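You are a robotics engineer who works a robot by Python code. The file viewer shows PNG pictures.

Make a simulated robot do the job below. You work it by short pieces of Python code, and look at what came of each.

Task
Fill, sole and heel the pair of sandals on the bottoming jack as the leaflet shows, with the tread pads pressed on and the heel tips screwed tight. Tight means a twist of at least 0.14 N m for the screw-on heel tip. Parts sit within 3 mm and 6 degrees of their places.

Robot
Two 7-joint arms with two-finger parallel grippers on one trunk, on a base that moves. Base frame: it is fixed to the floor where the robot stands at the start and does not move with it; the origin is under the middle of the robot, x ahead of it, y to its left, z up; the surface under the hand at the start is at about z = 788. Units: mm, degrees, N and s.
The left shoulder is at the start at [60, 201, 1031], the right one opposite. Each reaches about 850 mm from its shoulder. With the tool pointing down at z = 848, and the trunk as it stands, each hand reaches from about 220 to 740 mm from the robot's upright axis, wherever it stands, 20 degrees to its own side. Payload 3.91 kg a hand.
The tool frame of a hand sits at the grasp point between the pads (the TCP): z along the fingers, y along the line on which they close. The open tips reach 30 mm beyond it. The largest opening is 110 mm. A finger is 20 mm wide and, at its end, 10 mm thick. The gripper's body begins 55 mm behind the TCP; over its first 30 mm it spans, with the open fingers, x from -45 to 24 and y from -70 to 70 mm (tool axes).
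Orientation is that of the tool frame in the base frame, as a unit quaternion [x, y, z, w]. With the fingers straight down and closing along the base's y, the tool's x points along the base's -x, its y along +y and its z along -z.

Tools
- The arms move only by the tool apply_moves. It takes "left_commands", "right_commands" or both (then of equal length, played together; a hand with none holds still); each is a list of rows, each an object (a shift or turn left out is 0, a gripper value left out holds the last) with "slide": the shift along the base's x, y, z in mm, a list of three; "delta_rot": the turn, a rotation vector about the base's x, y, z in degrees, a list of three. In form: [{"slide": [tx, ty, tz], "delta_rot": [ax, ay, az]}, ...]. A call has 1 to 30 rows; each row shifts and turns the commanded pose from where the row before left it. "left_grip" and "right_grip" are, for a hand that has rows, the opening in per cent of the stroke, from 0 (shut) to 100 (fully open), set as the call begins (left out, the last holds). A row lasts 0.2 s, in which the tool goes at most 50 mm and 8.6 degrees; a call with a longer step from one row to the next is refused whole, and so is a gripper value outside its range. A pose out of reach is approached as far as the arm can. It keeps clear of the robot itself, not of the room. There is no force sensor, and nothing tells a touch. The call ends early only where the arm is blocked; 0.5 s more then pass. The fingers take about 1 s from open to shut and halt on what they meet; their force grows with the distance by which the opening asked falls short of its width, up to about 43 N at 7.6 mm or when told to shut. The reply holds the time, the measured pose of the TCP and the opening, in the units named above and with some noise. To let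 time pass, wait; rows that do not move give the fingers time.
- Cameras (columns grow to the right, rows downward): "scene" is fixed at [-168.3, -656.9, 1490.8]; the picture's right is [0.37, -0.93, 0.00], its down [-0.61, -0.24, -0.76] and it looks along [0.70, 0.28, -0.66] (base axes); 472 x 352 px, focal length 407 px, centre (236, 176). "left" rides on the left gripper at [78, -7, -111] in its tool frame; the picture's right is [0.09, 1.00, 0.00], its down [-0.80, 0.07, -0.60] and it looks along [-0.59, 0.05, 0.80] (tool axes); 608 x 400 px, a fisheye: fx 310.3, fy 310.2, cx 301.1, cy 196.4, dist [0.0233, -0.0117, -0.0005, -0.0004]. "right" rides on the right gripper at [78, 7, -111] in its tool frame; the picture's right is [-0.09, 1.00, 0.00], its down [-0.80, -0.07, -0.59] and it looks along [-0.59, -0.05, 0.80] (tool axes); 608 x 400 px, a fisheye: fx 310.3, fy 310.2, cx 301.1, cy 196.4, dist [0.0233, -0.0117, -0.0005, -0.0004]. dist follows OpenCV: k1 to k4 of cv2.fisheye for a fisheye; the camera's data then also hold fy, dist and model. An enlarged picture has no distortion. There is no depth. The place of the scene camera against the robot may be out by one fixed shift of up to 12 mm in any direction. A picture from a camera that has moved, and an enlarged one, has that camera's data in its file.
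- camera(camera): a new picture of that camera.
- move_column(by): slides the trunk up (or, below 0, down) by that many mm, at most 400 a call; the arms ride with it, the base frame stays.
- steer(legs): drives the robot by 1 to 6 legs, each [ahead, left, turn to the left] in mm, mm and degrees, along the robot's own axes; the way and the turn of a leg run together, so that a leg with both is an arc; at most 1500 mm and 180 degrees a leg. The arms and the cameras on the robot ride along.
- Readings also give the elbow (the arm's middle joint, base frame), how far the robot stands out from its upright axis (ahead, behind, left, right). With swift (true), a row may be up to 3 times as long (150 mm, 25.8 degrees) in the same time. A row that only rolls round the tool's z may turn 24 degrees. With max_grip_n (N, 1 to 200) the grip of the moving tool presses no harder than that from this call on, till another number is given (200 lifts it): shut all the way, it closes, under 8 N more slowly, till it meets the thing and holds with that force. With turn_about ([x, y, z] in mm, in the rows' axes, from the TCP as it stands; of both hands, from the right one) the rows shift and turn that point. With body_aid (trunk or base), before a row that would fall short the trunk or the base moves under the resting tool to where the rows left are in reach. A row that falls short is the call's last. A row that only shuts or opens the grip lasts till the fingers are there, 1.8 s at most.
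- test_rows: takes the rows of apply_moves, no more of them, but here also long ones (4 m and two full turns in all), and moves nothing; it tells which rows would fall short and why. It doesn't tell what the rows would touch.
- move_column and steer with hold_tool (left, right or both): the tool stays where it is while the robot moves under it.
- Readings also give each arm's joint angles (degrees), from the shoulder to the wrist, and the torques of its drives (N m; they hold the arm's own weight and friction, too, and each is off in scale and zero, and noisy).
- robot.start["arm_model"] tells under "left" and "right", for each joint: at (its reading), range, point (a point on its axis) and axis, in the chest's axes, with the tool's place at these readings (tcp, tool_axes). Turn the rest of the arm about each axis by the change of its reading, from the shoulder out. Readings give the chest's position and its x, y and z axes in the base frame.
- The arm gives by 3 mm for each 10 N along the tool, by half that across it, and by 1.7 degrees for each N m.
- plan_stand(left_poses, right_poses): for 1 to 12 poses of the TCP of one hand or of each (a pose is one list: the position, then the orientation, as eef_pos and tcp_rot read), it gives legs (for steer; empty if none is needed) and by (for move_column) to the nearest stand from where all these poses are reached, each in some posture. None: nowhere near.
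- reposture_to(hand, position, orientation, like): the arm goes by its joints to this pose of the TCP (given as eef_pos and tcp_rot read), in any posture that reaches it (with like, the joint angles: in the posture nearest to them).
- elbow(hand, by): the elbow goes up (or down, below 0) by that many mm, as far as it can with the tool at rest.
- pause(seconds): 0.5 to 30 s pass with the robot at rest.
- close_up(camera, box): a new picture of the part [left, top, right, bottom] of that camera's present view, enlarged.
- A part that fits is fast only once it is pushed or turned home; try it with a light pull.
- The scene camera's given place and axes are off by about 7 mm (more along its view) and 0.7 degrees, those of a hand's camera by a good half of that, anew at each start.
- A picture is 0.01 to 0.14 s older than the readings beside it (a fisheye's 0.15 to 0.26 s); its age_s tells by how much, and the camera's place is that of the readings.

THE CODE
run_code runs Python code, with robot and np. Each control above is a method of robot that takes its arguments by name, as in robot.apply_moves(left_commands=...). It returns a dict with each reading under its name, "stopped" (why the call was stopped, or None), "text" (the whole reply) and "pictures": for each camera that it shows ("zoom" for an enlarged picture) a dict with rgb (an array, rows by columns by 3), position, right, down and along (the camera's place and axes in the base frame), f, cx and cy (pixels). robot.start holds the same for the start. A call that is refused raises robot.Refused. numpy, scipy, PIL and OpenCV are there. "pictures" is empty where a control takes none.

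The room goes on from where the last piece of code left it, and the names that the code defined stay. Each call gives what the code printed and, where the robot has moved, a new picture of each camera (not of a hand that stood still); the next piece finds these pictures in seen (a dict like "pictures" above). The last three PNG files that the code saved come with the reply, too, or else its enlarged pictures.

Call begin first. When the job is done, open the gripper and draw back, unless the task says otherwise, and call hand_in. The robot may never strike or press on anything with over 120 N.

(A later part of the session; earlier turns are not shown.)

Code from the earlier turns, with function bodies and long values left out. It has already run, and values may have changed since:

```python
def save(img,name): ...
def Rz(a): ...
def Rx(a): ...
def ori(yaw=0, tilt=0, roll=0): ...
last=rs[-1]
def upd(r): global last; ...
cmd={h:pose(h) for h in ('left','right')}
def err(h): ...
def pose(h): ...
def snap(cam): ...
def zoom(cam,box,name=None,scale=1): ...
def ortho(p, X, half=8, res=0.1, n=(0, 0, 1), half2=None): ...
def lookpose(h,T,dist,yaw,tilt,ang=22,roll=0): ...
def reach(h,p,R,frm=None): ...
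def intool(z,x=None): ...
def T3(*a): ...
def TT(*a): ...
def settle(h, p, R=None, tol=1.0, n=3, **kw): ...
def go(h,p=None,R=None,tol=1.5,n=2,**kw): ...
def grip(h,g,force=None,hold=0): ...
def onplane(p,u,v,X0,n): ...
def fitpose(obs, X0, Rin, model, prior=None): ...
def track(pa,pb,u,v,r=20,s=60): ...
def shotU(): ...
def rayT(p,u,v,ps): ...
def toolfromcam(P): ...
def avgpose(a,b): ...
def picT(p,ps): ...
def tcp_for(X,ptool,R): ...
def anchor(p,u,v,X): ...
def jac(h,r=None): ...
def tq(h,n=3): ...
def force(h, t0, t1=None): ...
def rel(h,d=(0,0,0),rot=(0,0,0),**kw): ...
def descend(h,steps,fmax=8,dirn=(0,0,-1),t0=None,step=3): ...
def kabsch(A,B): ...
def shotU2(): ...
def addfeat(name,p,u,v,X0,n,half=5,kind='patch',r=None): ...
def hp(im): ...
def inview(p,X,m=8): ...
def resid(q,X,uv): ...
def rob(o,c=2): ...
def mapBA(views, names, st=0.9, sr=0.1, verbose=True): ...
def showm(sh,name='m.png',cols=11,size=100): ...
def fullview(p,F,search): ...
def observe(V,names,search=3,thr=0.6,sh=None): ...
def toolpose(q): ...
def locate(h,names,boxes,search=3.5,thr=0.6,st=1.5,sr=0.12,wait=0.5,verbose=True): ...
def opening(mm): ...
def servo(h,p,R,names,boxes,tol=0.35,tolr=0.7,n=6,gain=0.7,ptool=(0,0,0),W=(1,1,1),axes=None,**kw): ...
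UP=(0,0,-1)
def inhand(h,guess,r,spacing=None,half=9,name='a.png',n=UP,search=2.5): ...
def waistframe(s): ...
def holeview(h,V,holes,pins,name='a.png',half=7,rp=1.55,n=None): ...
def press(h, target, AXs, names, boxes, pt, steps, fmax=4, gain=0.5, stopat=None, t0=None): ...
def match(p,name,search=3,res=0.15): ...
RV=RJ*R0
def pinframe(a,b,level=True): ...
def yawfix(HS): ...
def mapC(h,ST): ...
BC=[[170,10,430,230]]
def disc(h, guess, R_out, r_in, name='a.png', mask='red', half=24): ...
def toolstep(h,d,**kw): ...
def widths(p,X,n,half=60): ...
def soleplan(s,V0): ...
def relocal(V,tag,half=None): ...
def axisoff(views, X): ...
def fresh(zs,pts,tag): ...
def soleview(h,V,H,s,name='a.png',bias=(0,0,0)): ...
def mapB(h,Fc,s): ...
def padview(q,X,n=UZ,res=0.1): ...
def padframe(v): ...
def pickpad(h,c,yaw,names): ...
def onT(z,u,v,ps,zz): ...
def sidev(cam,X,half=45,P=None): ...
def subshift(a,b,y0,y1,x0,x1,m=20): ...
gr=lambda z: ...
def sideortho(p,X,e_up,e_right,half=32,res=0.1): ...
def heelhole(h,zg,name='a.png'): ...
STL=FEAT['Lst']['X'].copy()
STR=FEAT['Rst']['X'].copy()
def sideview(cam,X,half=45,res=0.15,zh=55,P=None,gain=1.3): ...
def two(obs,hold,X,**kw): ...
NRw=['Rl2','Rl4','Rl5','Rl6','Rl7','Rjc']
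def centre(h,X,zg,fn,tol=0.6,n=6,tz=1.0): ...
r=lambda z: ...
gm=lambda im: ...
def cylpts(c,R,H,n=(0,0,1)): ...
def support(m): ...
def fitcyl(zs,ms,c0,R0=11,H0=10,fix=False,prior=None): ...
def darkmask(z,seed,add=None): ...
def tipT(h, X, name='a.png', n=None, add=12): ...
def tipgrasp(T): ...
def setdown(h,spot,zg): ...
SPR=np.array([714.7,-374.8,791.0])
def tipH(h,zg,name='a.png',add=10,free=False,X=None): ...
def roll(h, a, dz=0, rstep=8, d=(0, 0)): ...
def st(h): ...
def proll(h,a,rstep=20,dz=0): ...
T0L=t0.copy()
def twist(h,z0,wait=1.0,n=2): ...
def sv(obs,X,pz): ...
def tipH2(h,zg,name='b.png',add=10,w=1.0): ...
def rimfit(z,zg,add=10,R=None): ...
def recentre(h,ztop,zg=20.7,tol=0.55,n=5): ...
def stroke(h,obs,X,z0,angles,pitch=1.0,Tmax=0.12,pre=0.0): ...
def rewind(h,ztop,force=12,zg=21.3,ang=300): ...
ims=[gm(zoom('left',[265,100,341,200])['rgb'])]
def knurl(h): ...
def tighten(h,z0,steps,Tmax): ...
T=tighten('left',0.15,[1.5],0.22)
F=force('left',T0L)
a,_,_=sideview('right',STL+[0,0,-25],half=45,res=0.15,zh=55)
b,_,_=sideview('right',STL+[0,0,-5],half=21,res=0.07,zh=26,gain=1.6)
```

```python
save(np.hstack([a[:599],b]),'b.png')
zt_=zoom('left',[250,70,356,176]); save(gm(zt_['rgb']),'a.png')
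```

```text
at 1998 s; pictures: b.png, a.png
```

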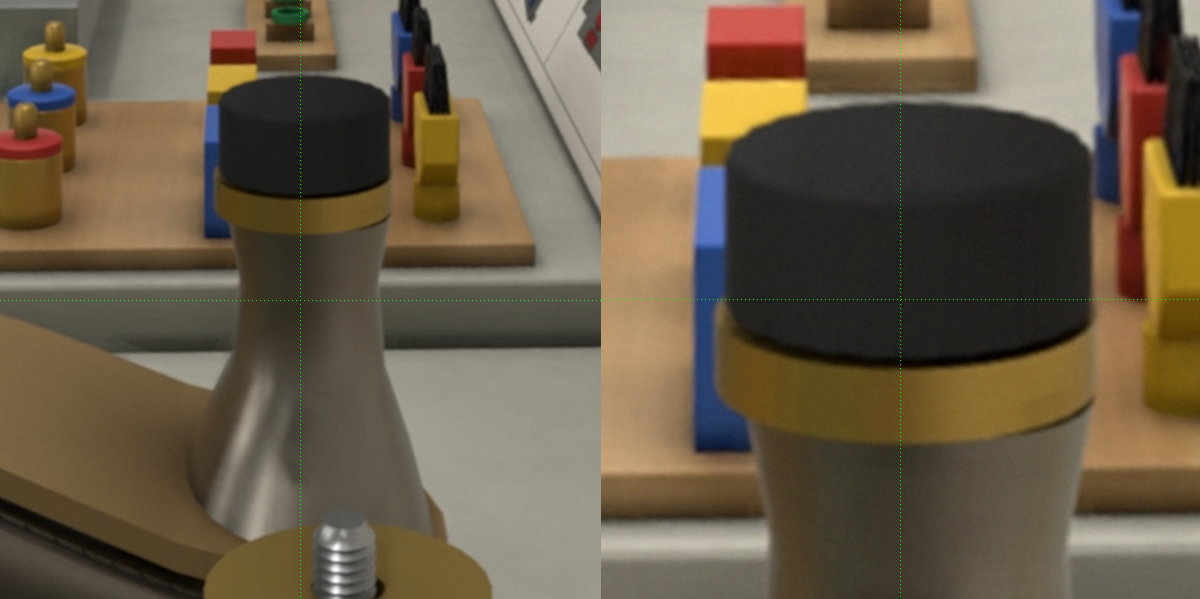

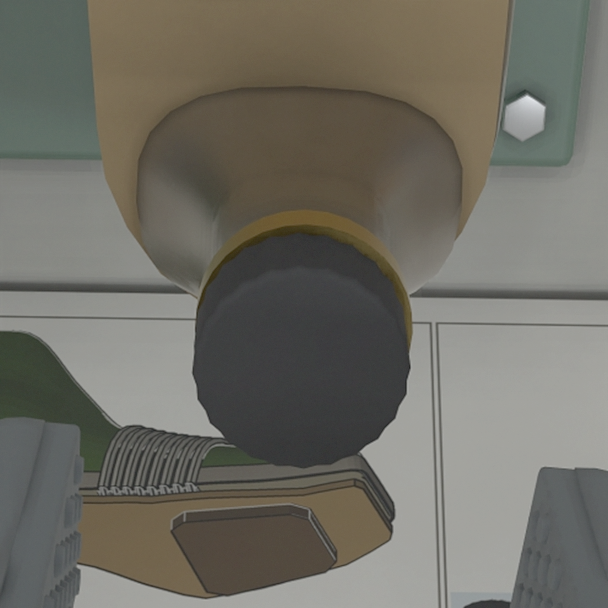

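```python
rel('left',(0,0,60),step=12); go('left',(560,220,1100),RV,grip=100)
go('right',cmd['right'][0]+[-20,-80,50],ori(50,20)); go('right',(660,-375,1020),RV,grip=opening(44))
go('right',SPR+[0,0,90],RV,step=20); upd(robot.pause(seconds=0.6))
x1,ps=tipT('right',SPR,'b.png',add=12)
go('right',x1+[0,0,42],RV,step=10); upd(robot.pause(seconds=0.6))
x2,ps=tipT('right',x1,'a.png',add=12)
```

```text
left settled [ 561.27  218.79 1101.9 ] err [ 1.27 -1.21  1.9 ] [-0.2  -0.16 -0.13]
right settled [ 631.11 -263.7  1094.8 ] err [ 0.65 -0.59 -0.36] [-0.19  0.24 -0.22]
right settled [ 659.95 -376.2  1020.9 ] err [-0.05 -1.2   0.9 ] [0.04 0.36 0.09]
right settled [ 713.51 -376.51  883.1 ] err [-1.19 -1.71  2.1 ] [ 0.11  0.02 -0.02]
tip [ 714.17 -374.61  789.93] res 0.5 free [ 714.32 -374.61  789.53] res 0.4 TCP [ 713.29 -376.49  882.9 ]
right settled [ 714.07 -374.44  831.7 ] err [-0.1   0.16 -0.23] [ 0.11  0.02 -0.02]
tip [ 713.77 -374.64  789.98] res 1.4 free [ 713.76 -374.64  790.01] res 1.5 TCP [ 713.98 -374.48  831.7 ]
at 2016 s; pictures: scene, right, left, b.png, a.png
```

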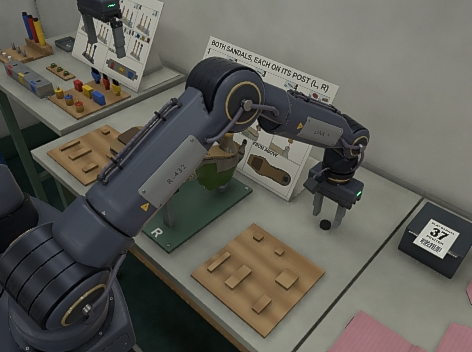

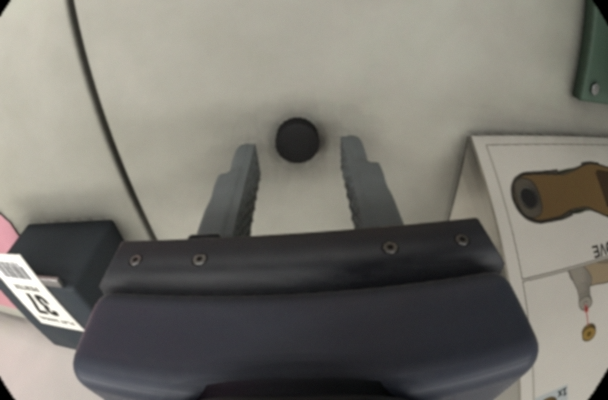

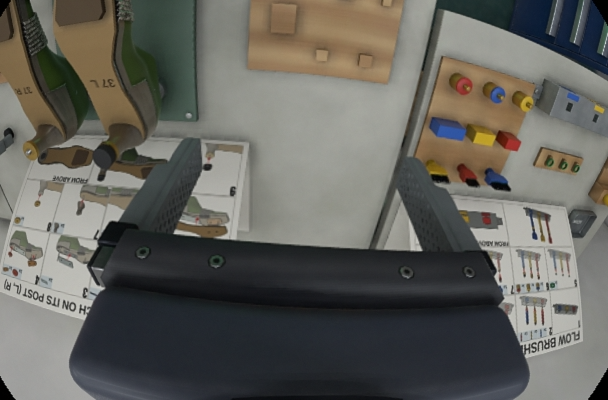

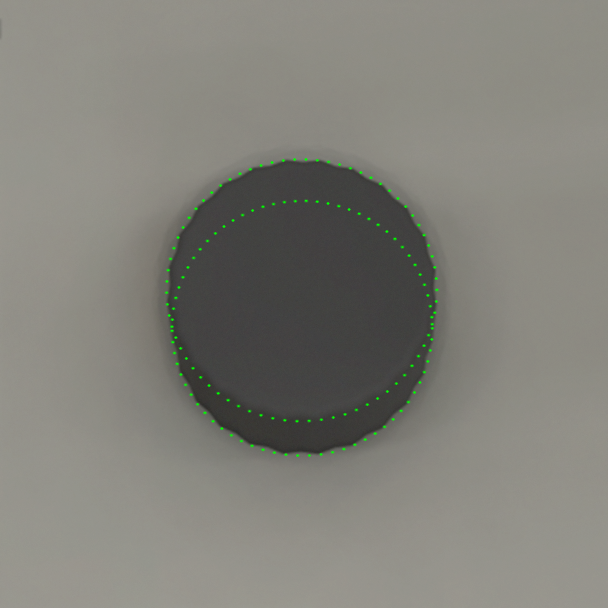

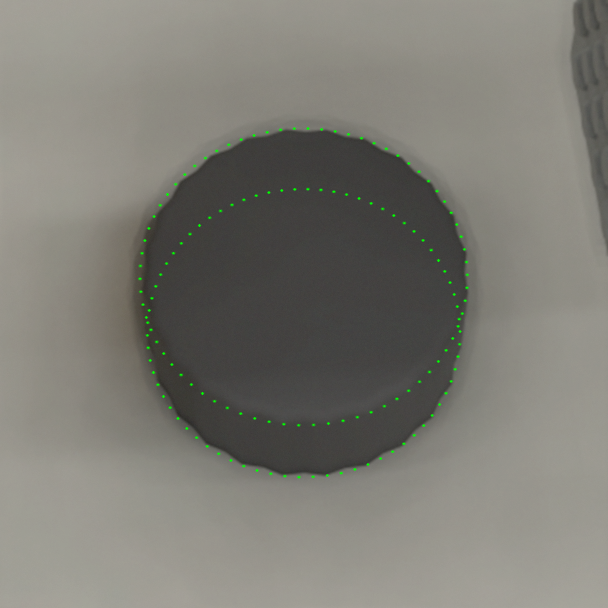

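```python
X=np.array([714.0,-374.6,790.0])
toolstep('right',[0,0,10]); ok=descend('right',[4,3,2,1],fmax=2.5)
c=centre('right',X,21.0,tipH2,tol=0.45,tz=0.8); print(c['ok'])
```

```text
4.0 pos [ 713.73 -374.15  818.6 ] err [-0.43  0.44  0.67] F [-0.19  0.14  0.1 ]
7.0 pos [ 713.81 -374.87  815.7 ] err [-0.35 -0.28  0.77] F [0.01 0.06 0.51]
9.0 pos [ 714.16 -373.87  813.4 ] err [-0.01  0.72  0.47] F [-0.11  0.12  0.  ]
10.0 pos [ 711.94 -374.78  812.3 ] err [-2.23 -0.19  0.37] F [ 0.4   0.19 -0.18]
  tip [ 0.6   0.33 21.95] free [ 1.52  0.45 20.61] res 1.0
  tip [-0.31  0.34 21.56] free [ 0.18  0.39 20.85] res 0.7
True
at 2020 s; pictures: scene, right, b.png
```

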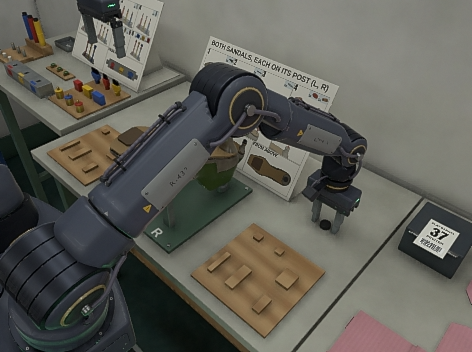

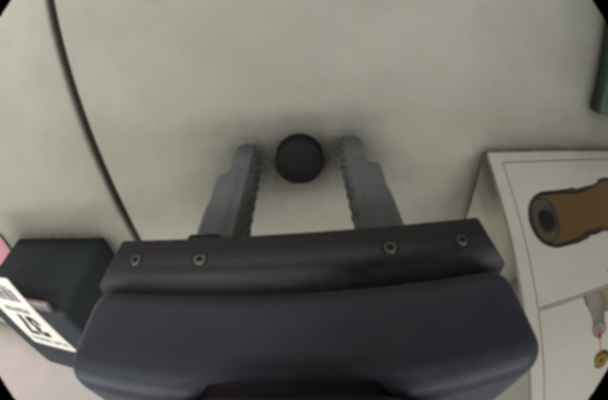

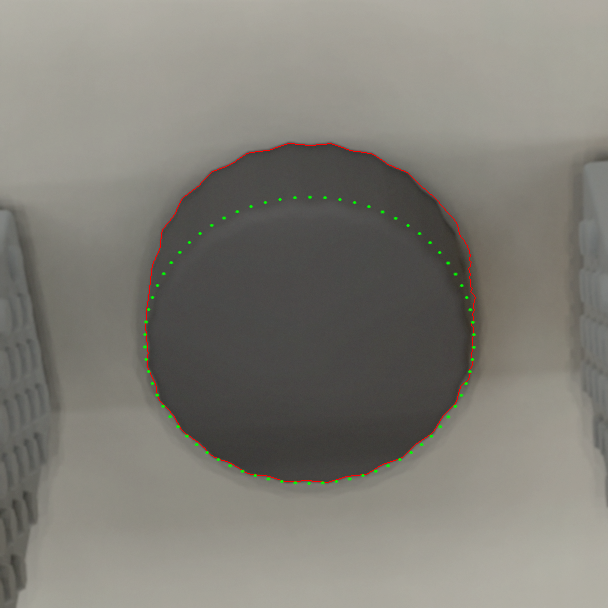

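```python
zA=zoom('right',[262,120,338,196])
grip('right',0,force=20,hold=3); rel('right',(0,0,25),step=5); upd(robot.pause(seconds=0.6))
zB=zoom('right',[262,120,338,196]); save(gm(np.hstack([zA['rgb'],zB['rgb']])),'b.png'); print(last['right_gripper_width'])
assert 24<last['right_gripper_width']<27
ptR9=np.array([-0.1,0.1,32.0])
go('right',(660,-360,1050),RV); go('right',tcp_for(STR+[0,0,45],ptR9,RV),RV)
p_,R_=lookpose('left',STR,345,-90,52); print(p_,reach('left',p_,R_)[0])
go('left',p_+[-40,100,60],ori(-50,20)); go('left',p_+[0,20,30],R_); go('left',p_,R_,step=15)
go('right',tcp_for(STR+[0,0,9],ptR9,RV),RV,step=8)
TH=STR+[0.1,0,0]
V=servo('right',TH+[0,0,5],RV,NRw,BC,ptool=ptR9,tol=0.45,W=(1,1,0.4)); print(V['e'])
two('left','right',STR+[0,0,0],half=24,res=0.08,zh=30); print(st('right'),tq('right',4))
```

```text
right grip -> 25.2 None err [0.28 1.18 1.39] [-0.14  0.09  0.09]
25.2
right settled [ 660.25 -361.69 1050.2 ] err [ 0.25 -1.69  0.2 ] [-0.14  0.09  0.09]
right settled [ 647.44 -115.17 1034.2 ] err [-0.25  1.29  0.33] [-0.38  0.15 -0.13]
[ 654.78   79.79 1045.09] True
left settled [ 616.13  179.64 1104.1 ] err [ 1.35 -0.14 -0.99] [ 0.18 -0.18 -0.29]
left settled [ 653.9   100.35 1076.5 ] err [-0.88  0.57  1.41] [ 0.26  0.06 -0.11]
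left settled [ 656.19   80.1  1046.5 ] err [1.41 0.31 1.41] [ 0.18  0.11 -0.13]
right settled [ 647.6  -116.62  998.4 ] err [-0.08 -0.16  0.53] [ 0.02 -0.11 -0.13]
  servo 0 e [-0.66  0.32 -5.61] er [0.05 0.07 0.13] n 4 res 0.05
  servo 1 e [ 0.47  0.4  -0.85] er [0.07 0.14 0.14] n 4 res 0.04
  servo 2 e [-0.1  -0.65 -0.67] er [0.08 0.17 0.16] n 4 res 0.04
  servo 3 e [-0.11 -0.52 -0.52] er [0.07 0.16 0.14] n 4 res 0.03
  servo 4 e [-1.23  0.29 -0.75] er [0.08 0.14 0.15] n 4 res 0.06
  servo 5 e [-0.07  0.39 -0.09] er [0.05 0.16 0.14] n 4 res 0.04
{'Rl4': 0.03, 'Rl5': 0.04, 'Rl7': 0.03, 'Rjc': 0.02}
right dirs [-1. -0.  0.] [-0.04 -1.    0.  ]
(array([-41.4,  50. , -34.5,  68.9,   6.8,  72.4,  12.4]), 0.01) [ -4.27 -11.97  -0.67  -5.84  -0.06   0.06   0.01]
at 2052 s; pictures: scene, right, left, b.png, a.png
```

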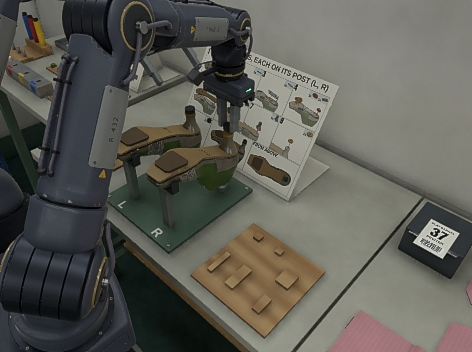

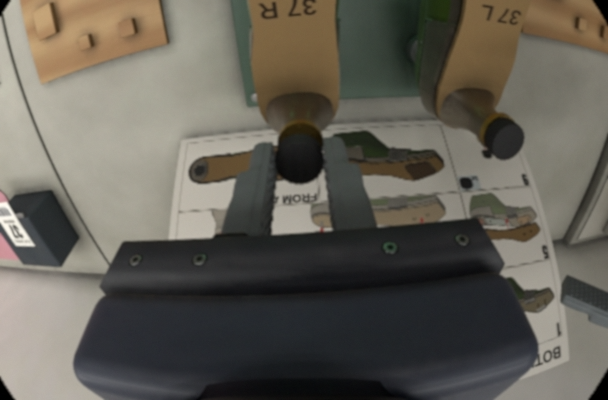

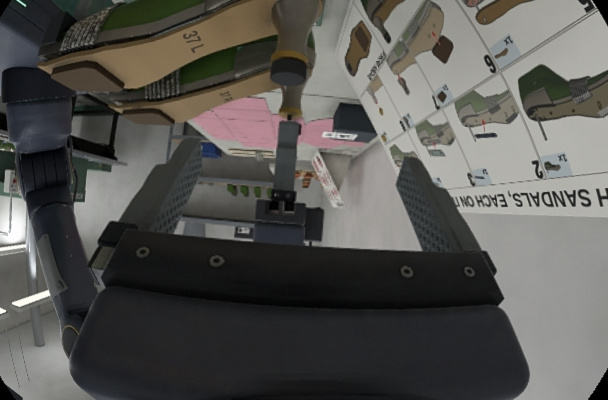

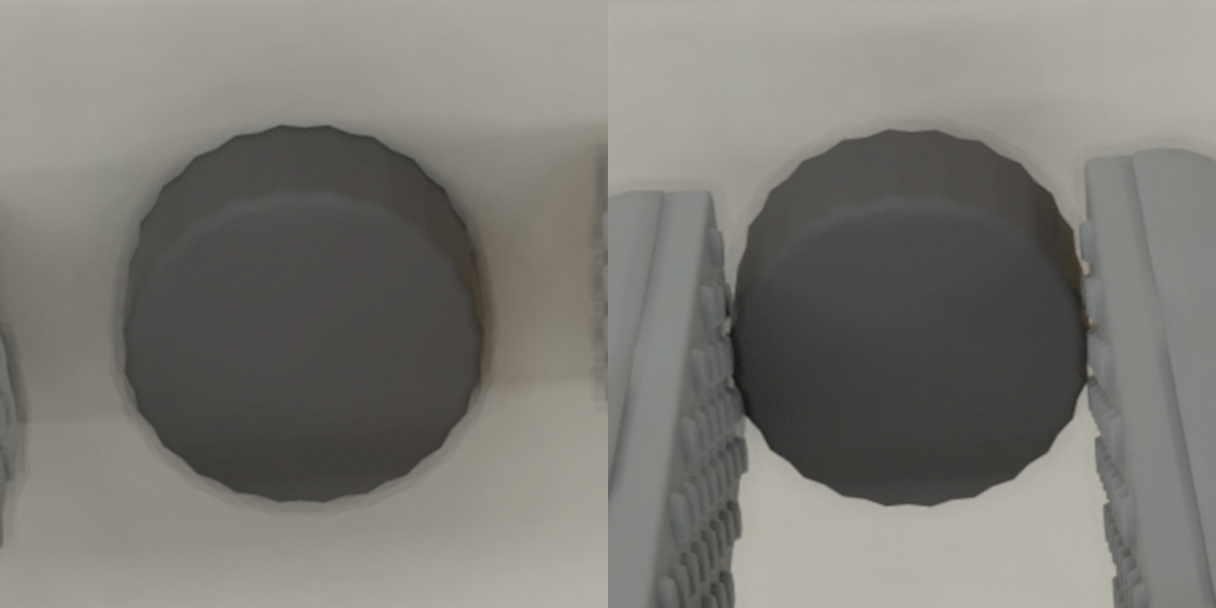

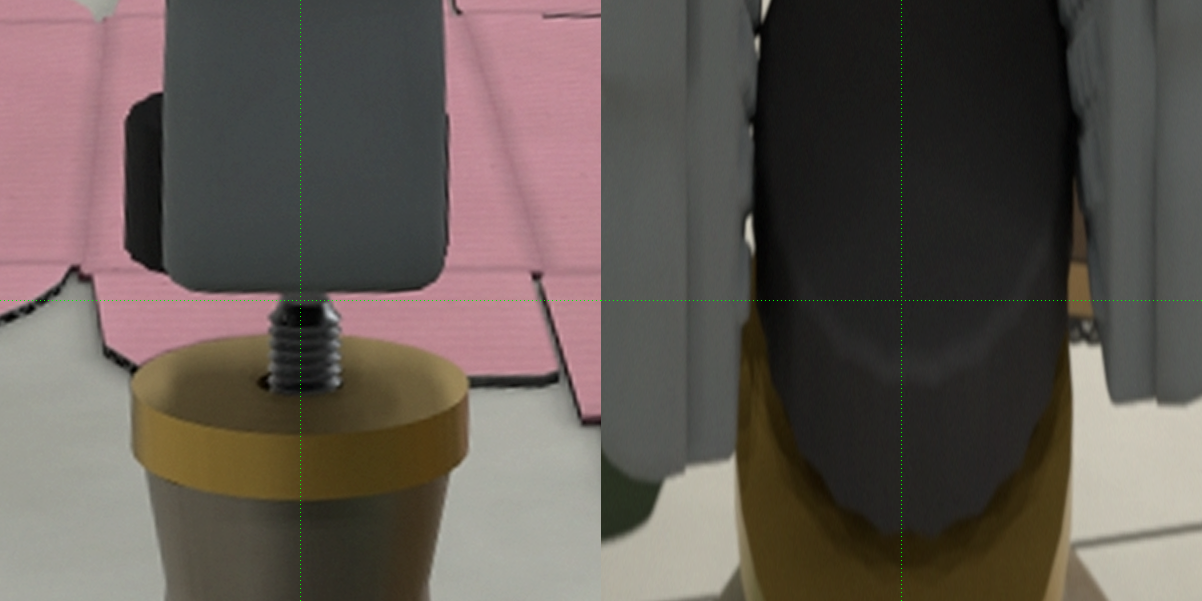

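```python
ptR9=np.array([-0.8,0.1,32.0]); TH=STR+[-0.7,0.13,0]
V=servo('right',TH+[0,0,4.5],RV,NRw,BC,ptool=ptR9,tol=0.4,W=(1,1,0.3),gain=0.6); print(V['e'],V['ok'])
two('left','right',STR+[0,0,0],half=24,res=0.08,zh=30);
```

```text
servo 0 e [-1.59  0.46 -0.49] er [0.07 0.16 0.15] n 4 res 0.04
  servo 1 e [-0.62  0.36  0.44] er [0.08 0.1  0.14] n 4 res 0.07
  servo 2 e [-0.24 -0.27 -0.84] er [0.06 0.13 0.15] n 4 res 0.05
{'Rl4': 0.04, 'Rl5': 0.04, 'Rl7': 0.04, 'Rjc': 0.05} True
right dirs [-1. -0.  0.] [-0.06 -1.    0.  ]
at 2054 s; pictures: scene, a.png
```

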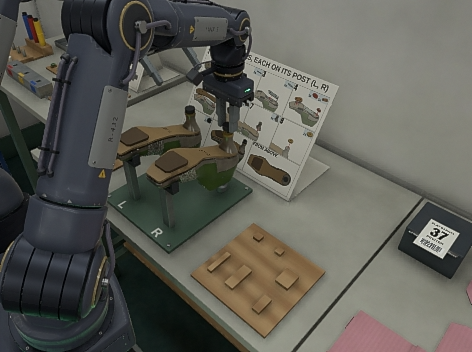

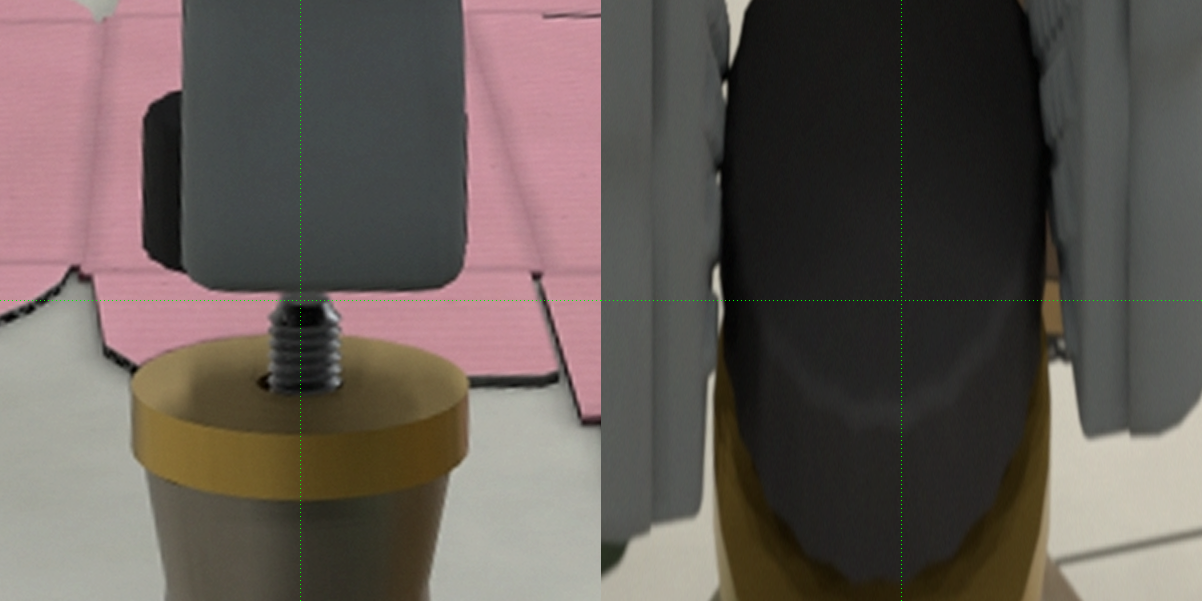

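```python
upd(robot.pause(seconds=0.5)); t0=np.array(last['right_joint torques']); T0R=t0.copy()
V=press('right',TH,np.eye(3),NRw,BC,ptR9,[1.5,1,1,1,1,1,1,1,1,1,1,1,1],fmax=2.8,t0=t0,gain=0.3)
two('left','right',STR+[0,0,0],half=24,res=0.08,zh=30);
```

```text
step 1.5 at [-0.47  0.24  2.5 ] F [ 0.08  0.04 -0.15] n 4 res 0.05
  step 1 at [-0.45  0.14  2.59] F [ 0.05  0.03 -0.1 ] n 4 res 0.05
  step 1 at [-0.28  0.11  1.69] F [ 0.01  0.03 -0.22] n 4 res 0.06
  step 1 at [ 0.01 -0.16 -0.78] F [-0.98  0.17 -2.22] n 4 res 0.04
  step 1 at [ 0.04 -0.21 -0.83] F [-1.16  0.2  -2.21] n 4 res 0.05
  step 1 at [ 0.15  0.   -0.76] F [ 0.48 -1.07 -0.59] n 4 res 0.05
  step 1 at [ 0.36  0.03 -0.81] F [ 2.18 -0.83  3.45] n 4 res 0.04
right dirs [-1. -0.  0.] [-0.05 -1.    0.  ]
at 2061 s; pictures: scene, right, a.png
```

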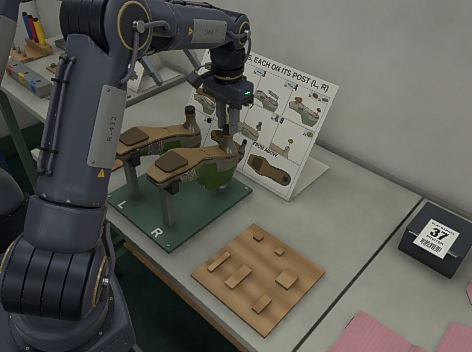

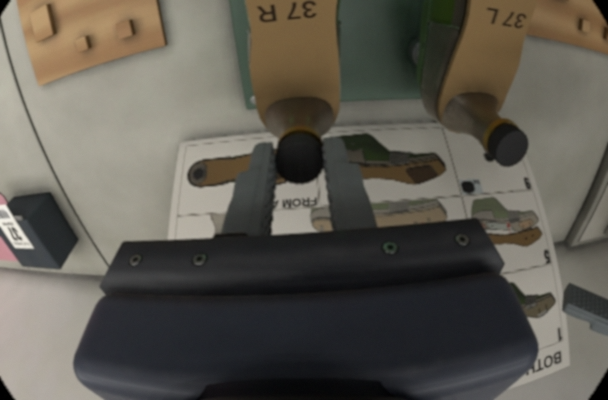

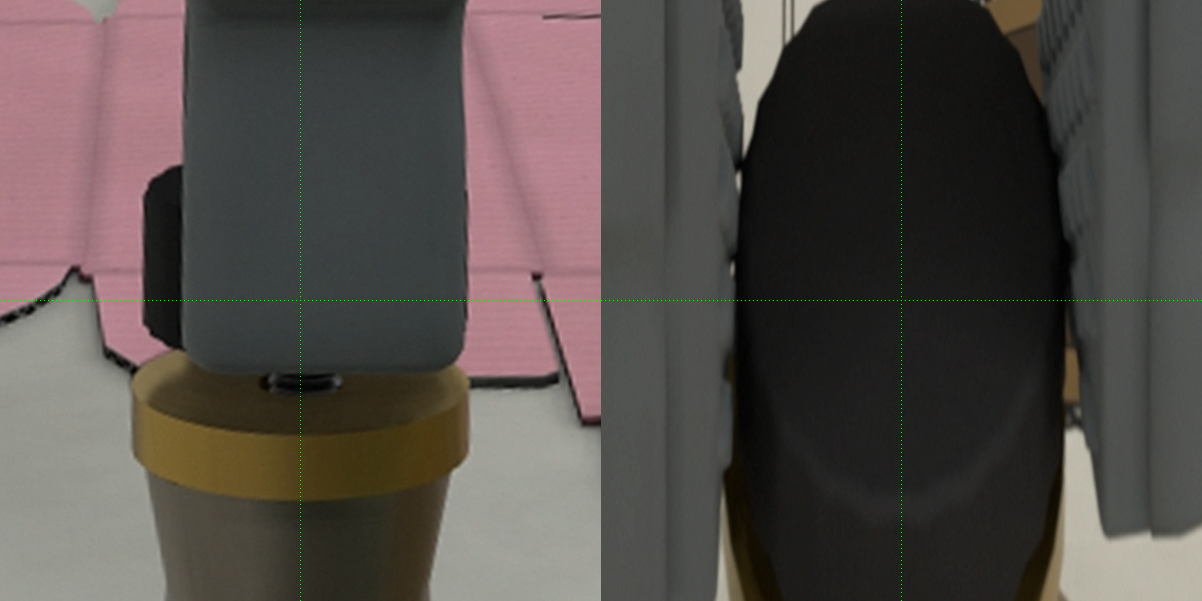

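```python
pz=snap('left'); ims=[]
for k in range(5):
    R0_=cmd['right'][1]; R1_=Rz(-30)*R0_; pt=np.array([-0.8,0.1,0]); d=R0_.apply(pt)-R1_.apply(pt)
    rel('right',(d[0],d[1],-0.08),(0,0,-30),rstep=8); T=twist('right',0.01)
    print(k,'J7',st('right')[0][6],'twist %.3f'%T,pose('right')[0],'err',*err('right'),'w',last['right_gripper_width']); ims.append(sv('left',STR,pz))
    if T>0.12: break
save(np.hstack(ims[1:]),'c.png')
assert T<0.08
rewind('right',965.8,force=15); T,k=stroke('right','left',STR,0.01,[60]*5,pitch=1.0,pre=0.5)
```

```text
0 J7 38.4 twist 0.010 [ 646.98 -115.36  987.4 ] err [1.49 0.42 3.03] [-0.01 -0.23  0.19] w 25.2
1 J7 64.5 twist 0.010 [ 647.22 -115.15  987.3 ] err [1.48 0.29 3.01] [-0.11 -0.33  0.09] w 25.2
2 J7 91.3 twist 0.010 [ 646.5  -113.94  988.5 ] err [0.38 1.34 4.29] [-0.12 -0.19  0.08] w 25.2
3 J7 117.7 twist 0.025 [ 646.4  -114.74  986.8 ] err [-0.14  0.59  2.67] [-0.18 -0.32  0.01] w 25.2
4 J7 144.7 twist 0.045 [ 647.51 -116.12  987.7 ] err [ 0.63 -0.55  3.65] [-0.31 -0.16  0.24] w 25.2
right grip -> 40.4 None err [-0.55  1.02  2.45] [-0.15  0.05  0.24]
  tip [ 0.87 -0.27 21.84] free [ 0.26 -0.33 22.72] res 0.4
  tip [-0.03  0.1  22.19] free [-0.75  0.04 23.21] res 0.3
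centred True
right grip -> 24.9 None err [-0.28 -0.06  1.47] [0.02 0.46 0.03]
J7 -68.3 twist -0.030 [ 646.92 -115.49  986.1 ] err [-0.48  0.18  2.04] [0.16 0.03 0.14] w 24.9
J7 -14.4 twist -0.020 [ 646.81 -115.21  985.9 ] err [-0.6   0.45  2.  ] [-0.2 -0.1  0. ] w 24.9
J7 38.4 twist -0.020 [ 647.72 -113.76  986.8 ] err [0.32 1.91 3.07] [-0.1   0.35  0.03] w 24.9
J7 91.4 twist -0.010 [ 647.21 -115.92  986.2 ] err [-0.2  -0.25  2.64] [-0.1   0.06 -0.02] w 24.9
J7 144.8 twist 0.030 [ 647.55 -115.45  986.  ] err [0.15 0.22 2.6 ] [-0.31  0.1   0.36] w 24.9
at 2105 s; pictures: scene, right, c.png, b.png, a.png
```

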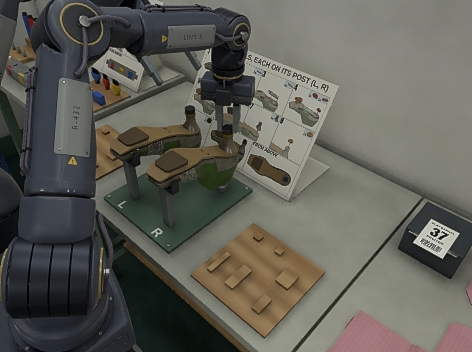

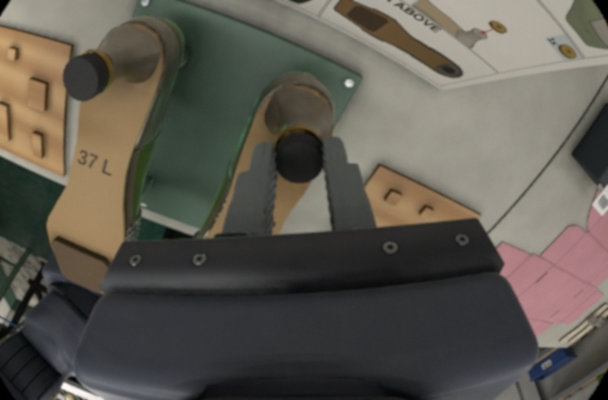

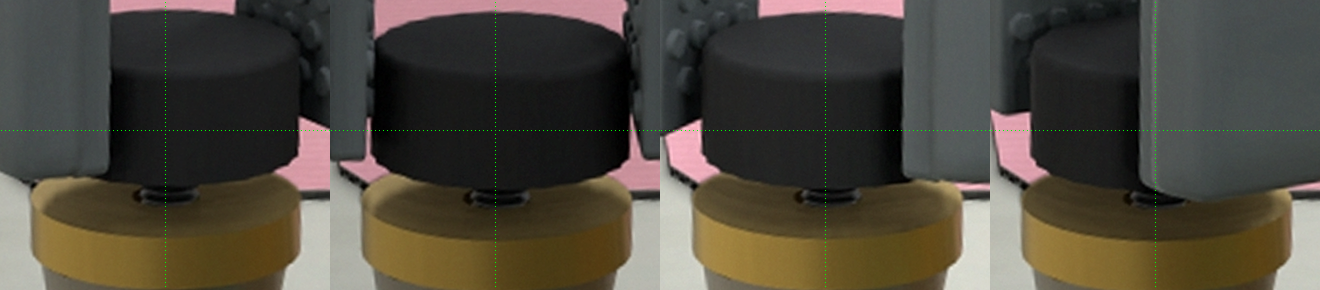

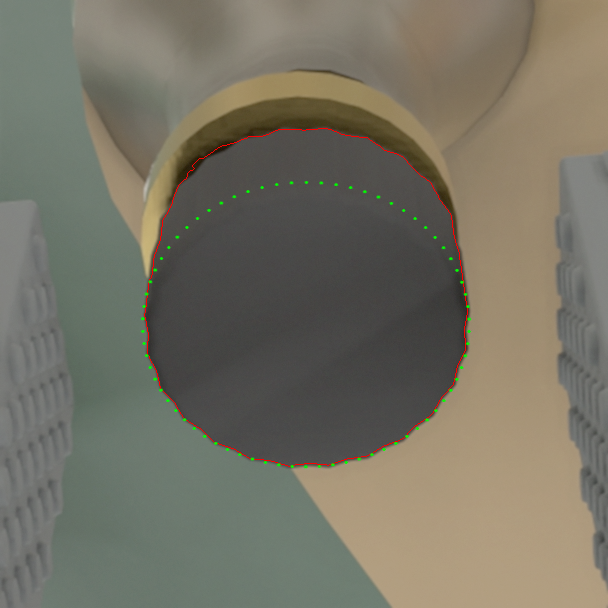

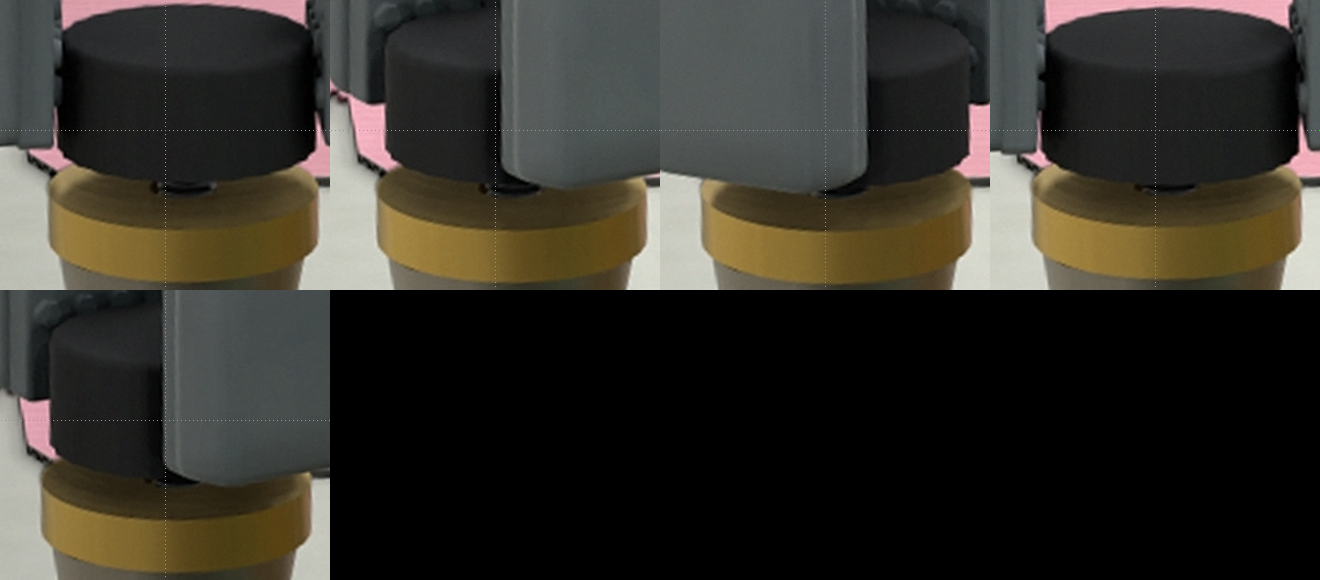

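```python
SG={'left':1,'right':-1}
def twist(h,z0,wait=1.0,n=2):
    upd(robot.pause(seconds=wait)); ts=[last[h+'_joint torques'][6]]
    for i in range(n-1): upd(robot.pause(seconds=0.5)); ts.append(last[h+'_joint torques'][6])
    return SG[h]*(z0-np.mean(ts))
def tighten(h,z0,steps,Tmax):
    ims=[knurl(h)]
    for a in steps:
        proll(h,a,rstep=1.5); ts=[SG[h]*(z0-st(h)[1])]
        for i in range(3): upd(robot.pause(seconds=0.5)); ts.append(SG[h]*(z0-st(h)[1]))
        print('J7',st(h)[0][6],'twist',np.round(ts,2),'yaw err %.2f'%err(h)[1][2],'w',last[h+'_gripper_width']); ims.append(knurl(h))
        if np.mean(ts[2:])>Tmax: break
    save(np.vstack([im[440:620,90:550] for im in ims[-8:]]),'a.png'); return np.mean(ts[2:])
rewind('right',964.4,force=15,zg=21.0); T,k=stroke('right','left',STR,0.01,[60]*5,pitch=1.0,pre=0.3,Tmax=0.08)
if T<0.08:
    rewind('right',963.4,force=15,zg=21.0); T,k=stroke('right','left',STR,0.01,[60]*5,pitch=1.0,pre=0.3,Tmax=0.08)
```

```text
right grip -> 39.8 None err [-0.76  1.9   2.  ] [-0.05 -0.15  0.36]
  tip [-0.5   0.82 23.28] free [-1.1   0.78 24.14] res 0.4
  tip [ 0.16  0.02 21.83] free [-0.46 -0.03 22.71] res 0.4
centred True
right grip -> 25.0 None err [ 0.02 -1.37  2.47] [-0.1   0.35  0.19]
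J7 -68.3 twist -0.050 [ 646.67 -116.46  985.9 ] err [-0.23 -0.49  3.33] [ 0.09  0.35 -0.02] w 25.0
J7 -14.4 twist 0.040 [ 646.19 -116.33  985.7 ] err [-0.72 -0.37  3.3 ] [ 0.15 -0.05 -0.34] w 25.0
J7 38.0 twist -0.015 [ 646.6  -116.27  985.6 ] err [-0.31 -0.31  3.37] [-0.11  0.01  0.29] w 25.0
J7 91.2 twist -0.030 [ 646.52 -116.09  985.4 ] err [-0.39 -0.13  3.33] [-0.16 -0.03  0.08] w 25.0
J7 145.0 twist -0.035 [ 648.07 -115.13  985.  ] err [1.16 0.84 3.1 ] [-0.31  0.36  0.12] w 25.0
right grip -> 40.2 None err [-0.02  0.03  4.2 ] [-0.31  0.36  0.12]
  tip [-0.42 -0.43 23.76] free [-0.18 -0.41 23.41] res 0.4
  tip [ 0.93 -0.07 21.76] free [ 0.52 -0.11 22.35] res 0.4
  tip [ 0.63 -0.08 20.73] free [ 0.29 -0.12 21.22] res 0.4
  tip [-1.19  0.14 21.3 ] free [-1.18  0.14 21.29] res 0.4
  tip [-0.63 -0.55 22.02] free [-0.35 -0.53 21.63] res 0.4
  tip [ 0.18 -0.23 19.55] free [-0.07 -0.25 19.9 ] res 0.4
centred False
right grip -> 25.4 None err [ 0.91 -0.89  2.94] [-0.11  0.01 -0.22]
J7 -67.8 twist -0.050 [ 647.25 -114.71  983.3 ] err [0.43 0.54 3.61] [-0.35  0.09  0.14] w 25.4
J7 -14.4 twist -0.035 [ 647.06 -114.78  983.8 ] err [0.25 0.46 4.28] [0. 0. 0.] w 25.4
J7 38.3 twist -0.050 [ 648.2  -114.64  982.8 ] err [1.38 0.61 3.44] [ 0.01  0.11 -0.07] w 25.4
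J7 91.3 twist -0.040 [ 648.01 -114.72  982.7 ] err [1.19 0.53 3.51] [-0.16 -0.03 -0.08] w 25.4
J7 144.6 twist -0.030 [ 647.98 -115.16  983.2 ] err [1.16 0.08 4.18] [-0.31  0.1   0.12] w 25.4
at 2169 s; pictures: scene, right, b.png, a.png
```

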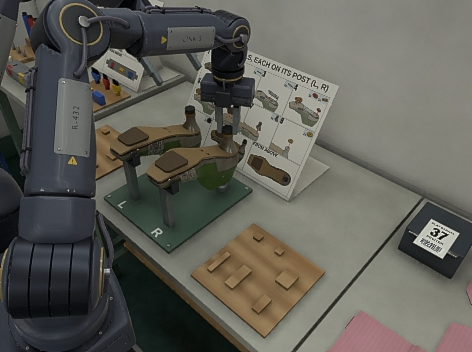

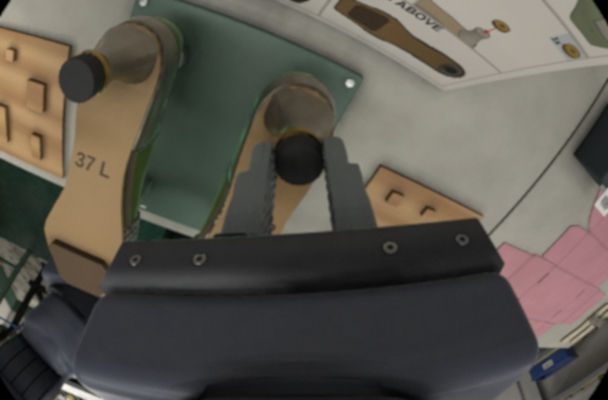

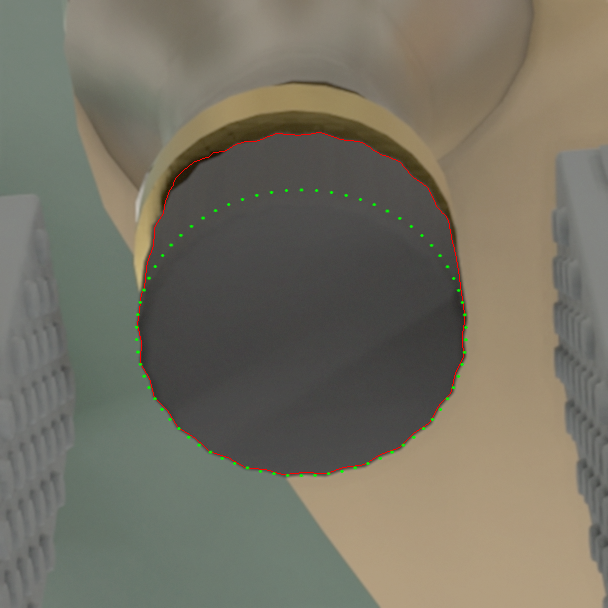

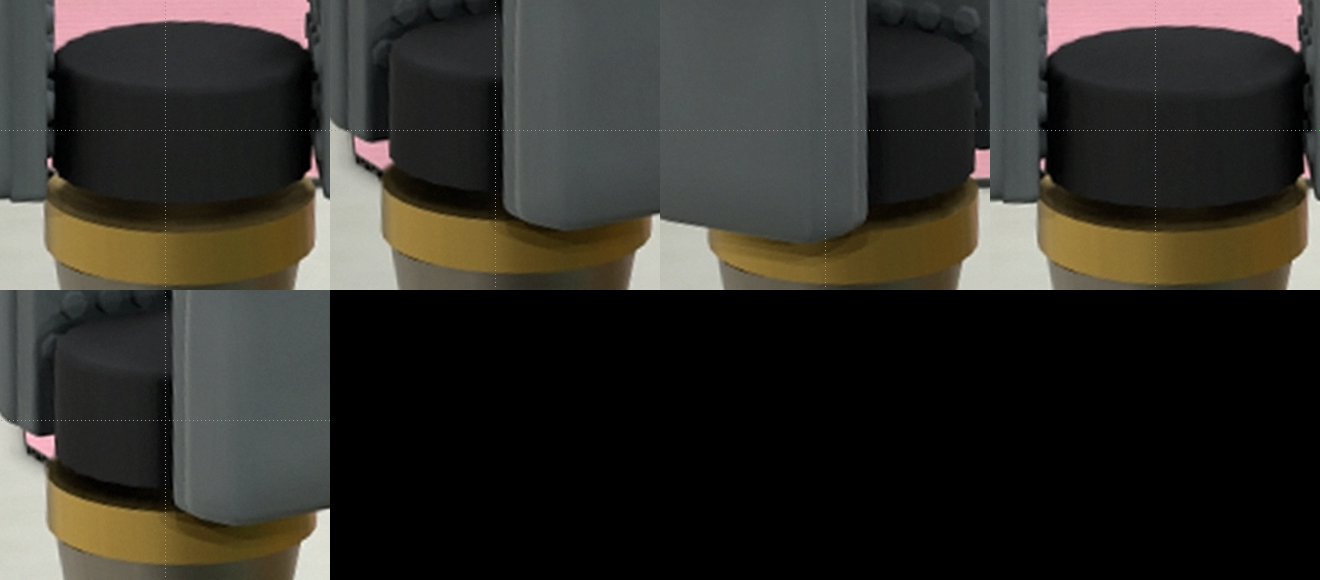

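```python
rel('right',(0,0,1),step=2)
rewind('right',962.5,force=15,zg=21.5); T,k=stroke('right','left',STR,0.01,[30]*10,pitch=1.0,pre=0.0,Tmax=0.07); print(T,k)
```

```text
right grip -> 40.6 None err [0.08 0.07 3.88] [-0.15  0.05  0.12]
  tip [ 0.13  0.91 23.02] free [-0.31  0.88 23.66] res 0.3
  tip [ 0.04 -0.13 22.3 ] free [-0.43 -0.18 22.96] res 0.4
centred True
right grip -> 24.9 None err [ 1.47 -0.21  4.39] [-0.1   0.35 -0.07]
J7 -95.8 twist -0.045 [ 648.27 -116.13  984.5 ] err [ 1.64 -0.36  4.47] [ 0.11  0.33 -0.16] w 24.9
J7 -68.1 twist 0.020 [ 646.09 -117.13  985.4 ] err [-0.54 -1.36  5.46] [ 0.    0.   -0.34] w 24.9
J7 -41.2 twist -0.040 [ 646.16 -117.32  985.6 ] err [-0.46 -1.55  5.74] [-0.16  0.01 -0.03] w 24.9
J7 -15.1 twist -0.035 [ 646.3  -116.61  985.2 ] err [-0.32 -0.84  5.42] [ 0.21 -0.41  0.24] w 24.9
J7 12.0 twist -0.050 [ 647.15 -116.05  983.8 ] err [ 0.53 -0.27  4.11] [ 0.05 -0.22 -0.13] w 24.9
J7 37.8 twist -0.005 [ 647.08 -115.86  983.7 ] err [ 0.45 -0.09  4.09] [-0.02 -0.34  0.03] w 24.9
J7 64.3 twist 0.015 [ 646.89 -115.94  983.7 ] err [ 0.27 -0.17  4.17] [-0.25 -0.4   0.26] w 24.9
J7 90.7 twist -0.030 [ 646.81 -115.75  983.6 ] err [0.19 0.02 4.16] [-0.12 -0.19 -0.02] w 24.9
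J7 117.7 twist -0.040 [ 646.78 -116.2   983.5 ] err [ 0.16 -0.43  4.14] [-0.32  0.02 -0.03] w 24.9
J7 144.4 twist -0.020 [ 646.96 -115.58  983.5 ] err [0.34 0.19 4.22] [-0.31  0.1   0.  ] w 24.9
-0.02 10
at 2208 s; pictures: scene, b.png, a.png
```

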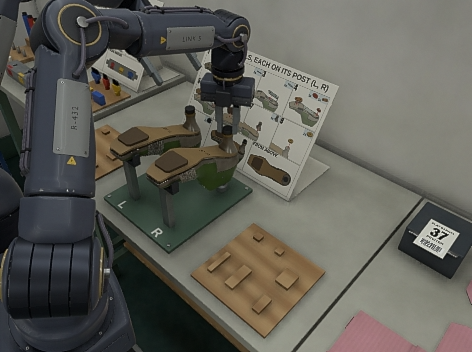

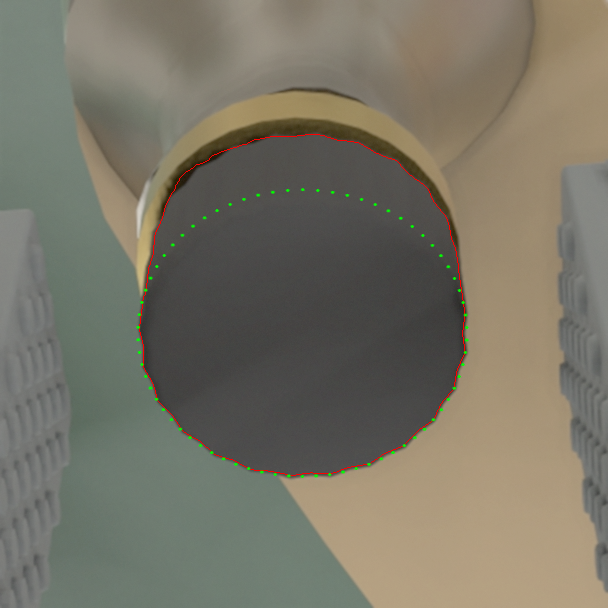

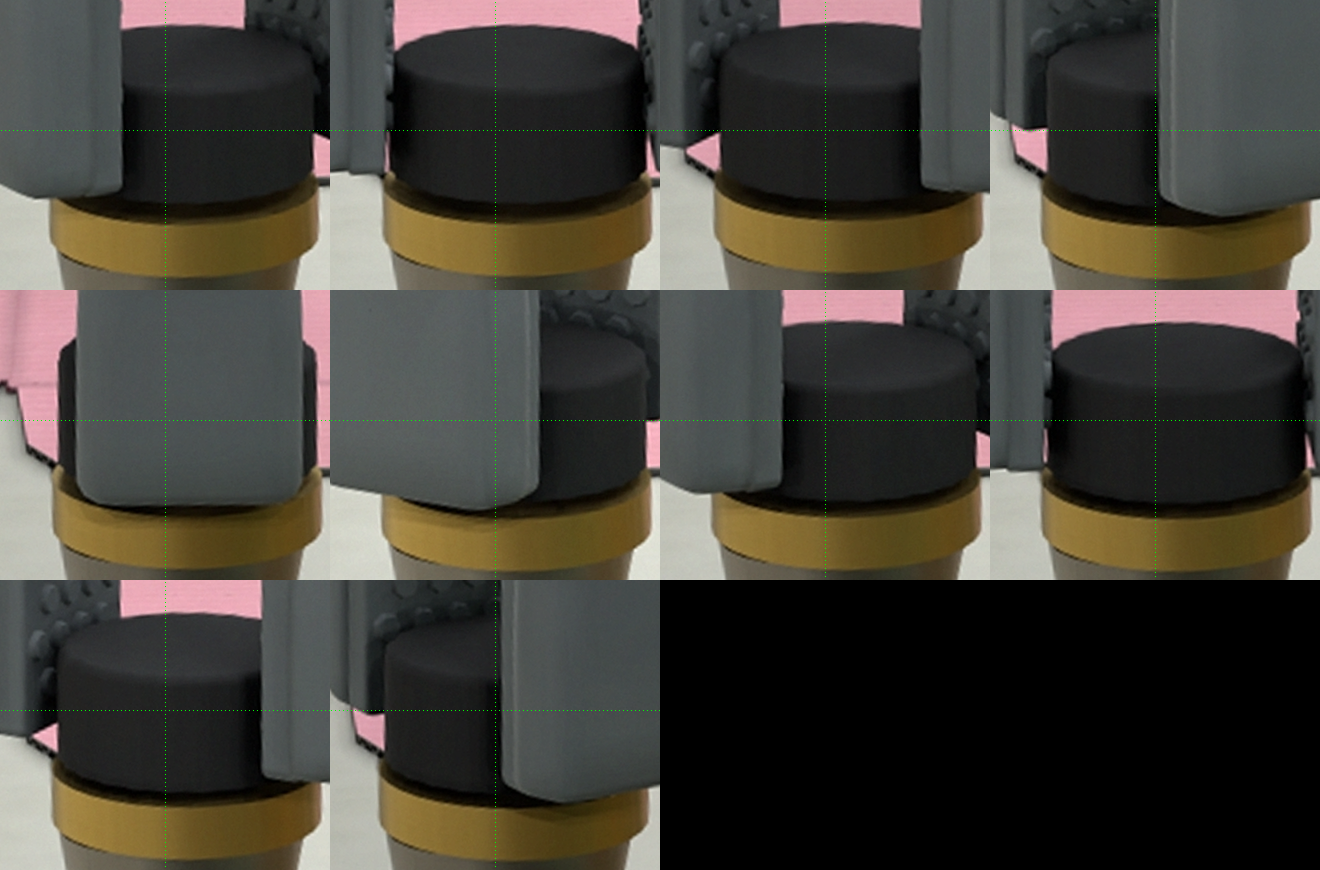

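```python
rewind('right',961.6,force=15,zg=21.2); T,k=stroke('right','left',STR,0.01,[15]*20,pitch=1.0,pre=0.0,Tmax=0.06); print(T,k)
```

```text
right grip -> 39.6 None err [-0.3  -1.16  6.72] [-0.36  0.2   0.  ]
  tip [-0.6  -0.08 23.91] free [-0.79 -0.1  24.19] res 0.3
  tip [-0.32  0.05 22.14] free [-0.91  0.   22.97] res 0.3
  tip [ 0.09 -0.68 22.13] free [ 0.04 -0.69 22.2 ] res 0.3
  tip [-0.1  -0.66 21.01] free [-0.28 -0.68 21.27] res 0.3
  tip [ 0.46 -0.4  21.18] free [ 0.17 -0.42 21.59] res 0.2
centred True
right grip -> 24.9 None err [ 0.24 -0.01  4.96] [0.13 0.22 0.03]
J7 -108.6 twist -0.030 [ 646.75 -116.64  983.2 ] err [ 0.24 -1.85  5.6 ] [ 0.17  0.32 -0.06] w 24.9
J7 -94.8 twist -0.015 [ 647.06 -116.62  983.2 ] err [ 0.56 -1.83  5.64] [ 0.07  0.22 -0.16] w 24.9
J7 -81.9 twist -0.010 [ 647.35 -115.75  983.7 ] err [ 0.84 -0.95  6.18] [ 0.1   0.21 -0.15] w 24.9
J7 -68.4 twist -0.010 [ 647.19 -116.14  983.7 ] err [ 0.68 -1.35  6.22] [ 0.25 -0.03 -0.02] w 24.9
J7 -55.0 twist 0.125 [ 647.15 -116.05  983.6 ] err [ 0.64 -1.25  6.16] [ 0.09 -0.07  0.22] w 24.9
0.125 5
at 2235 s; pictures: scene, right, b.png, a.png
```

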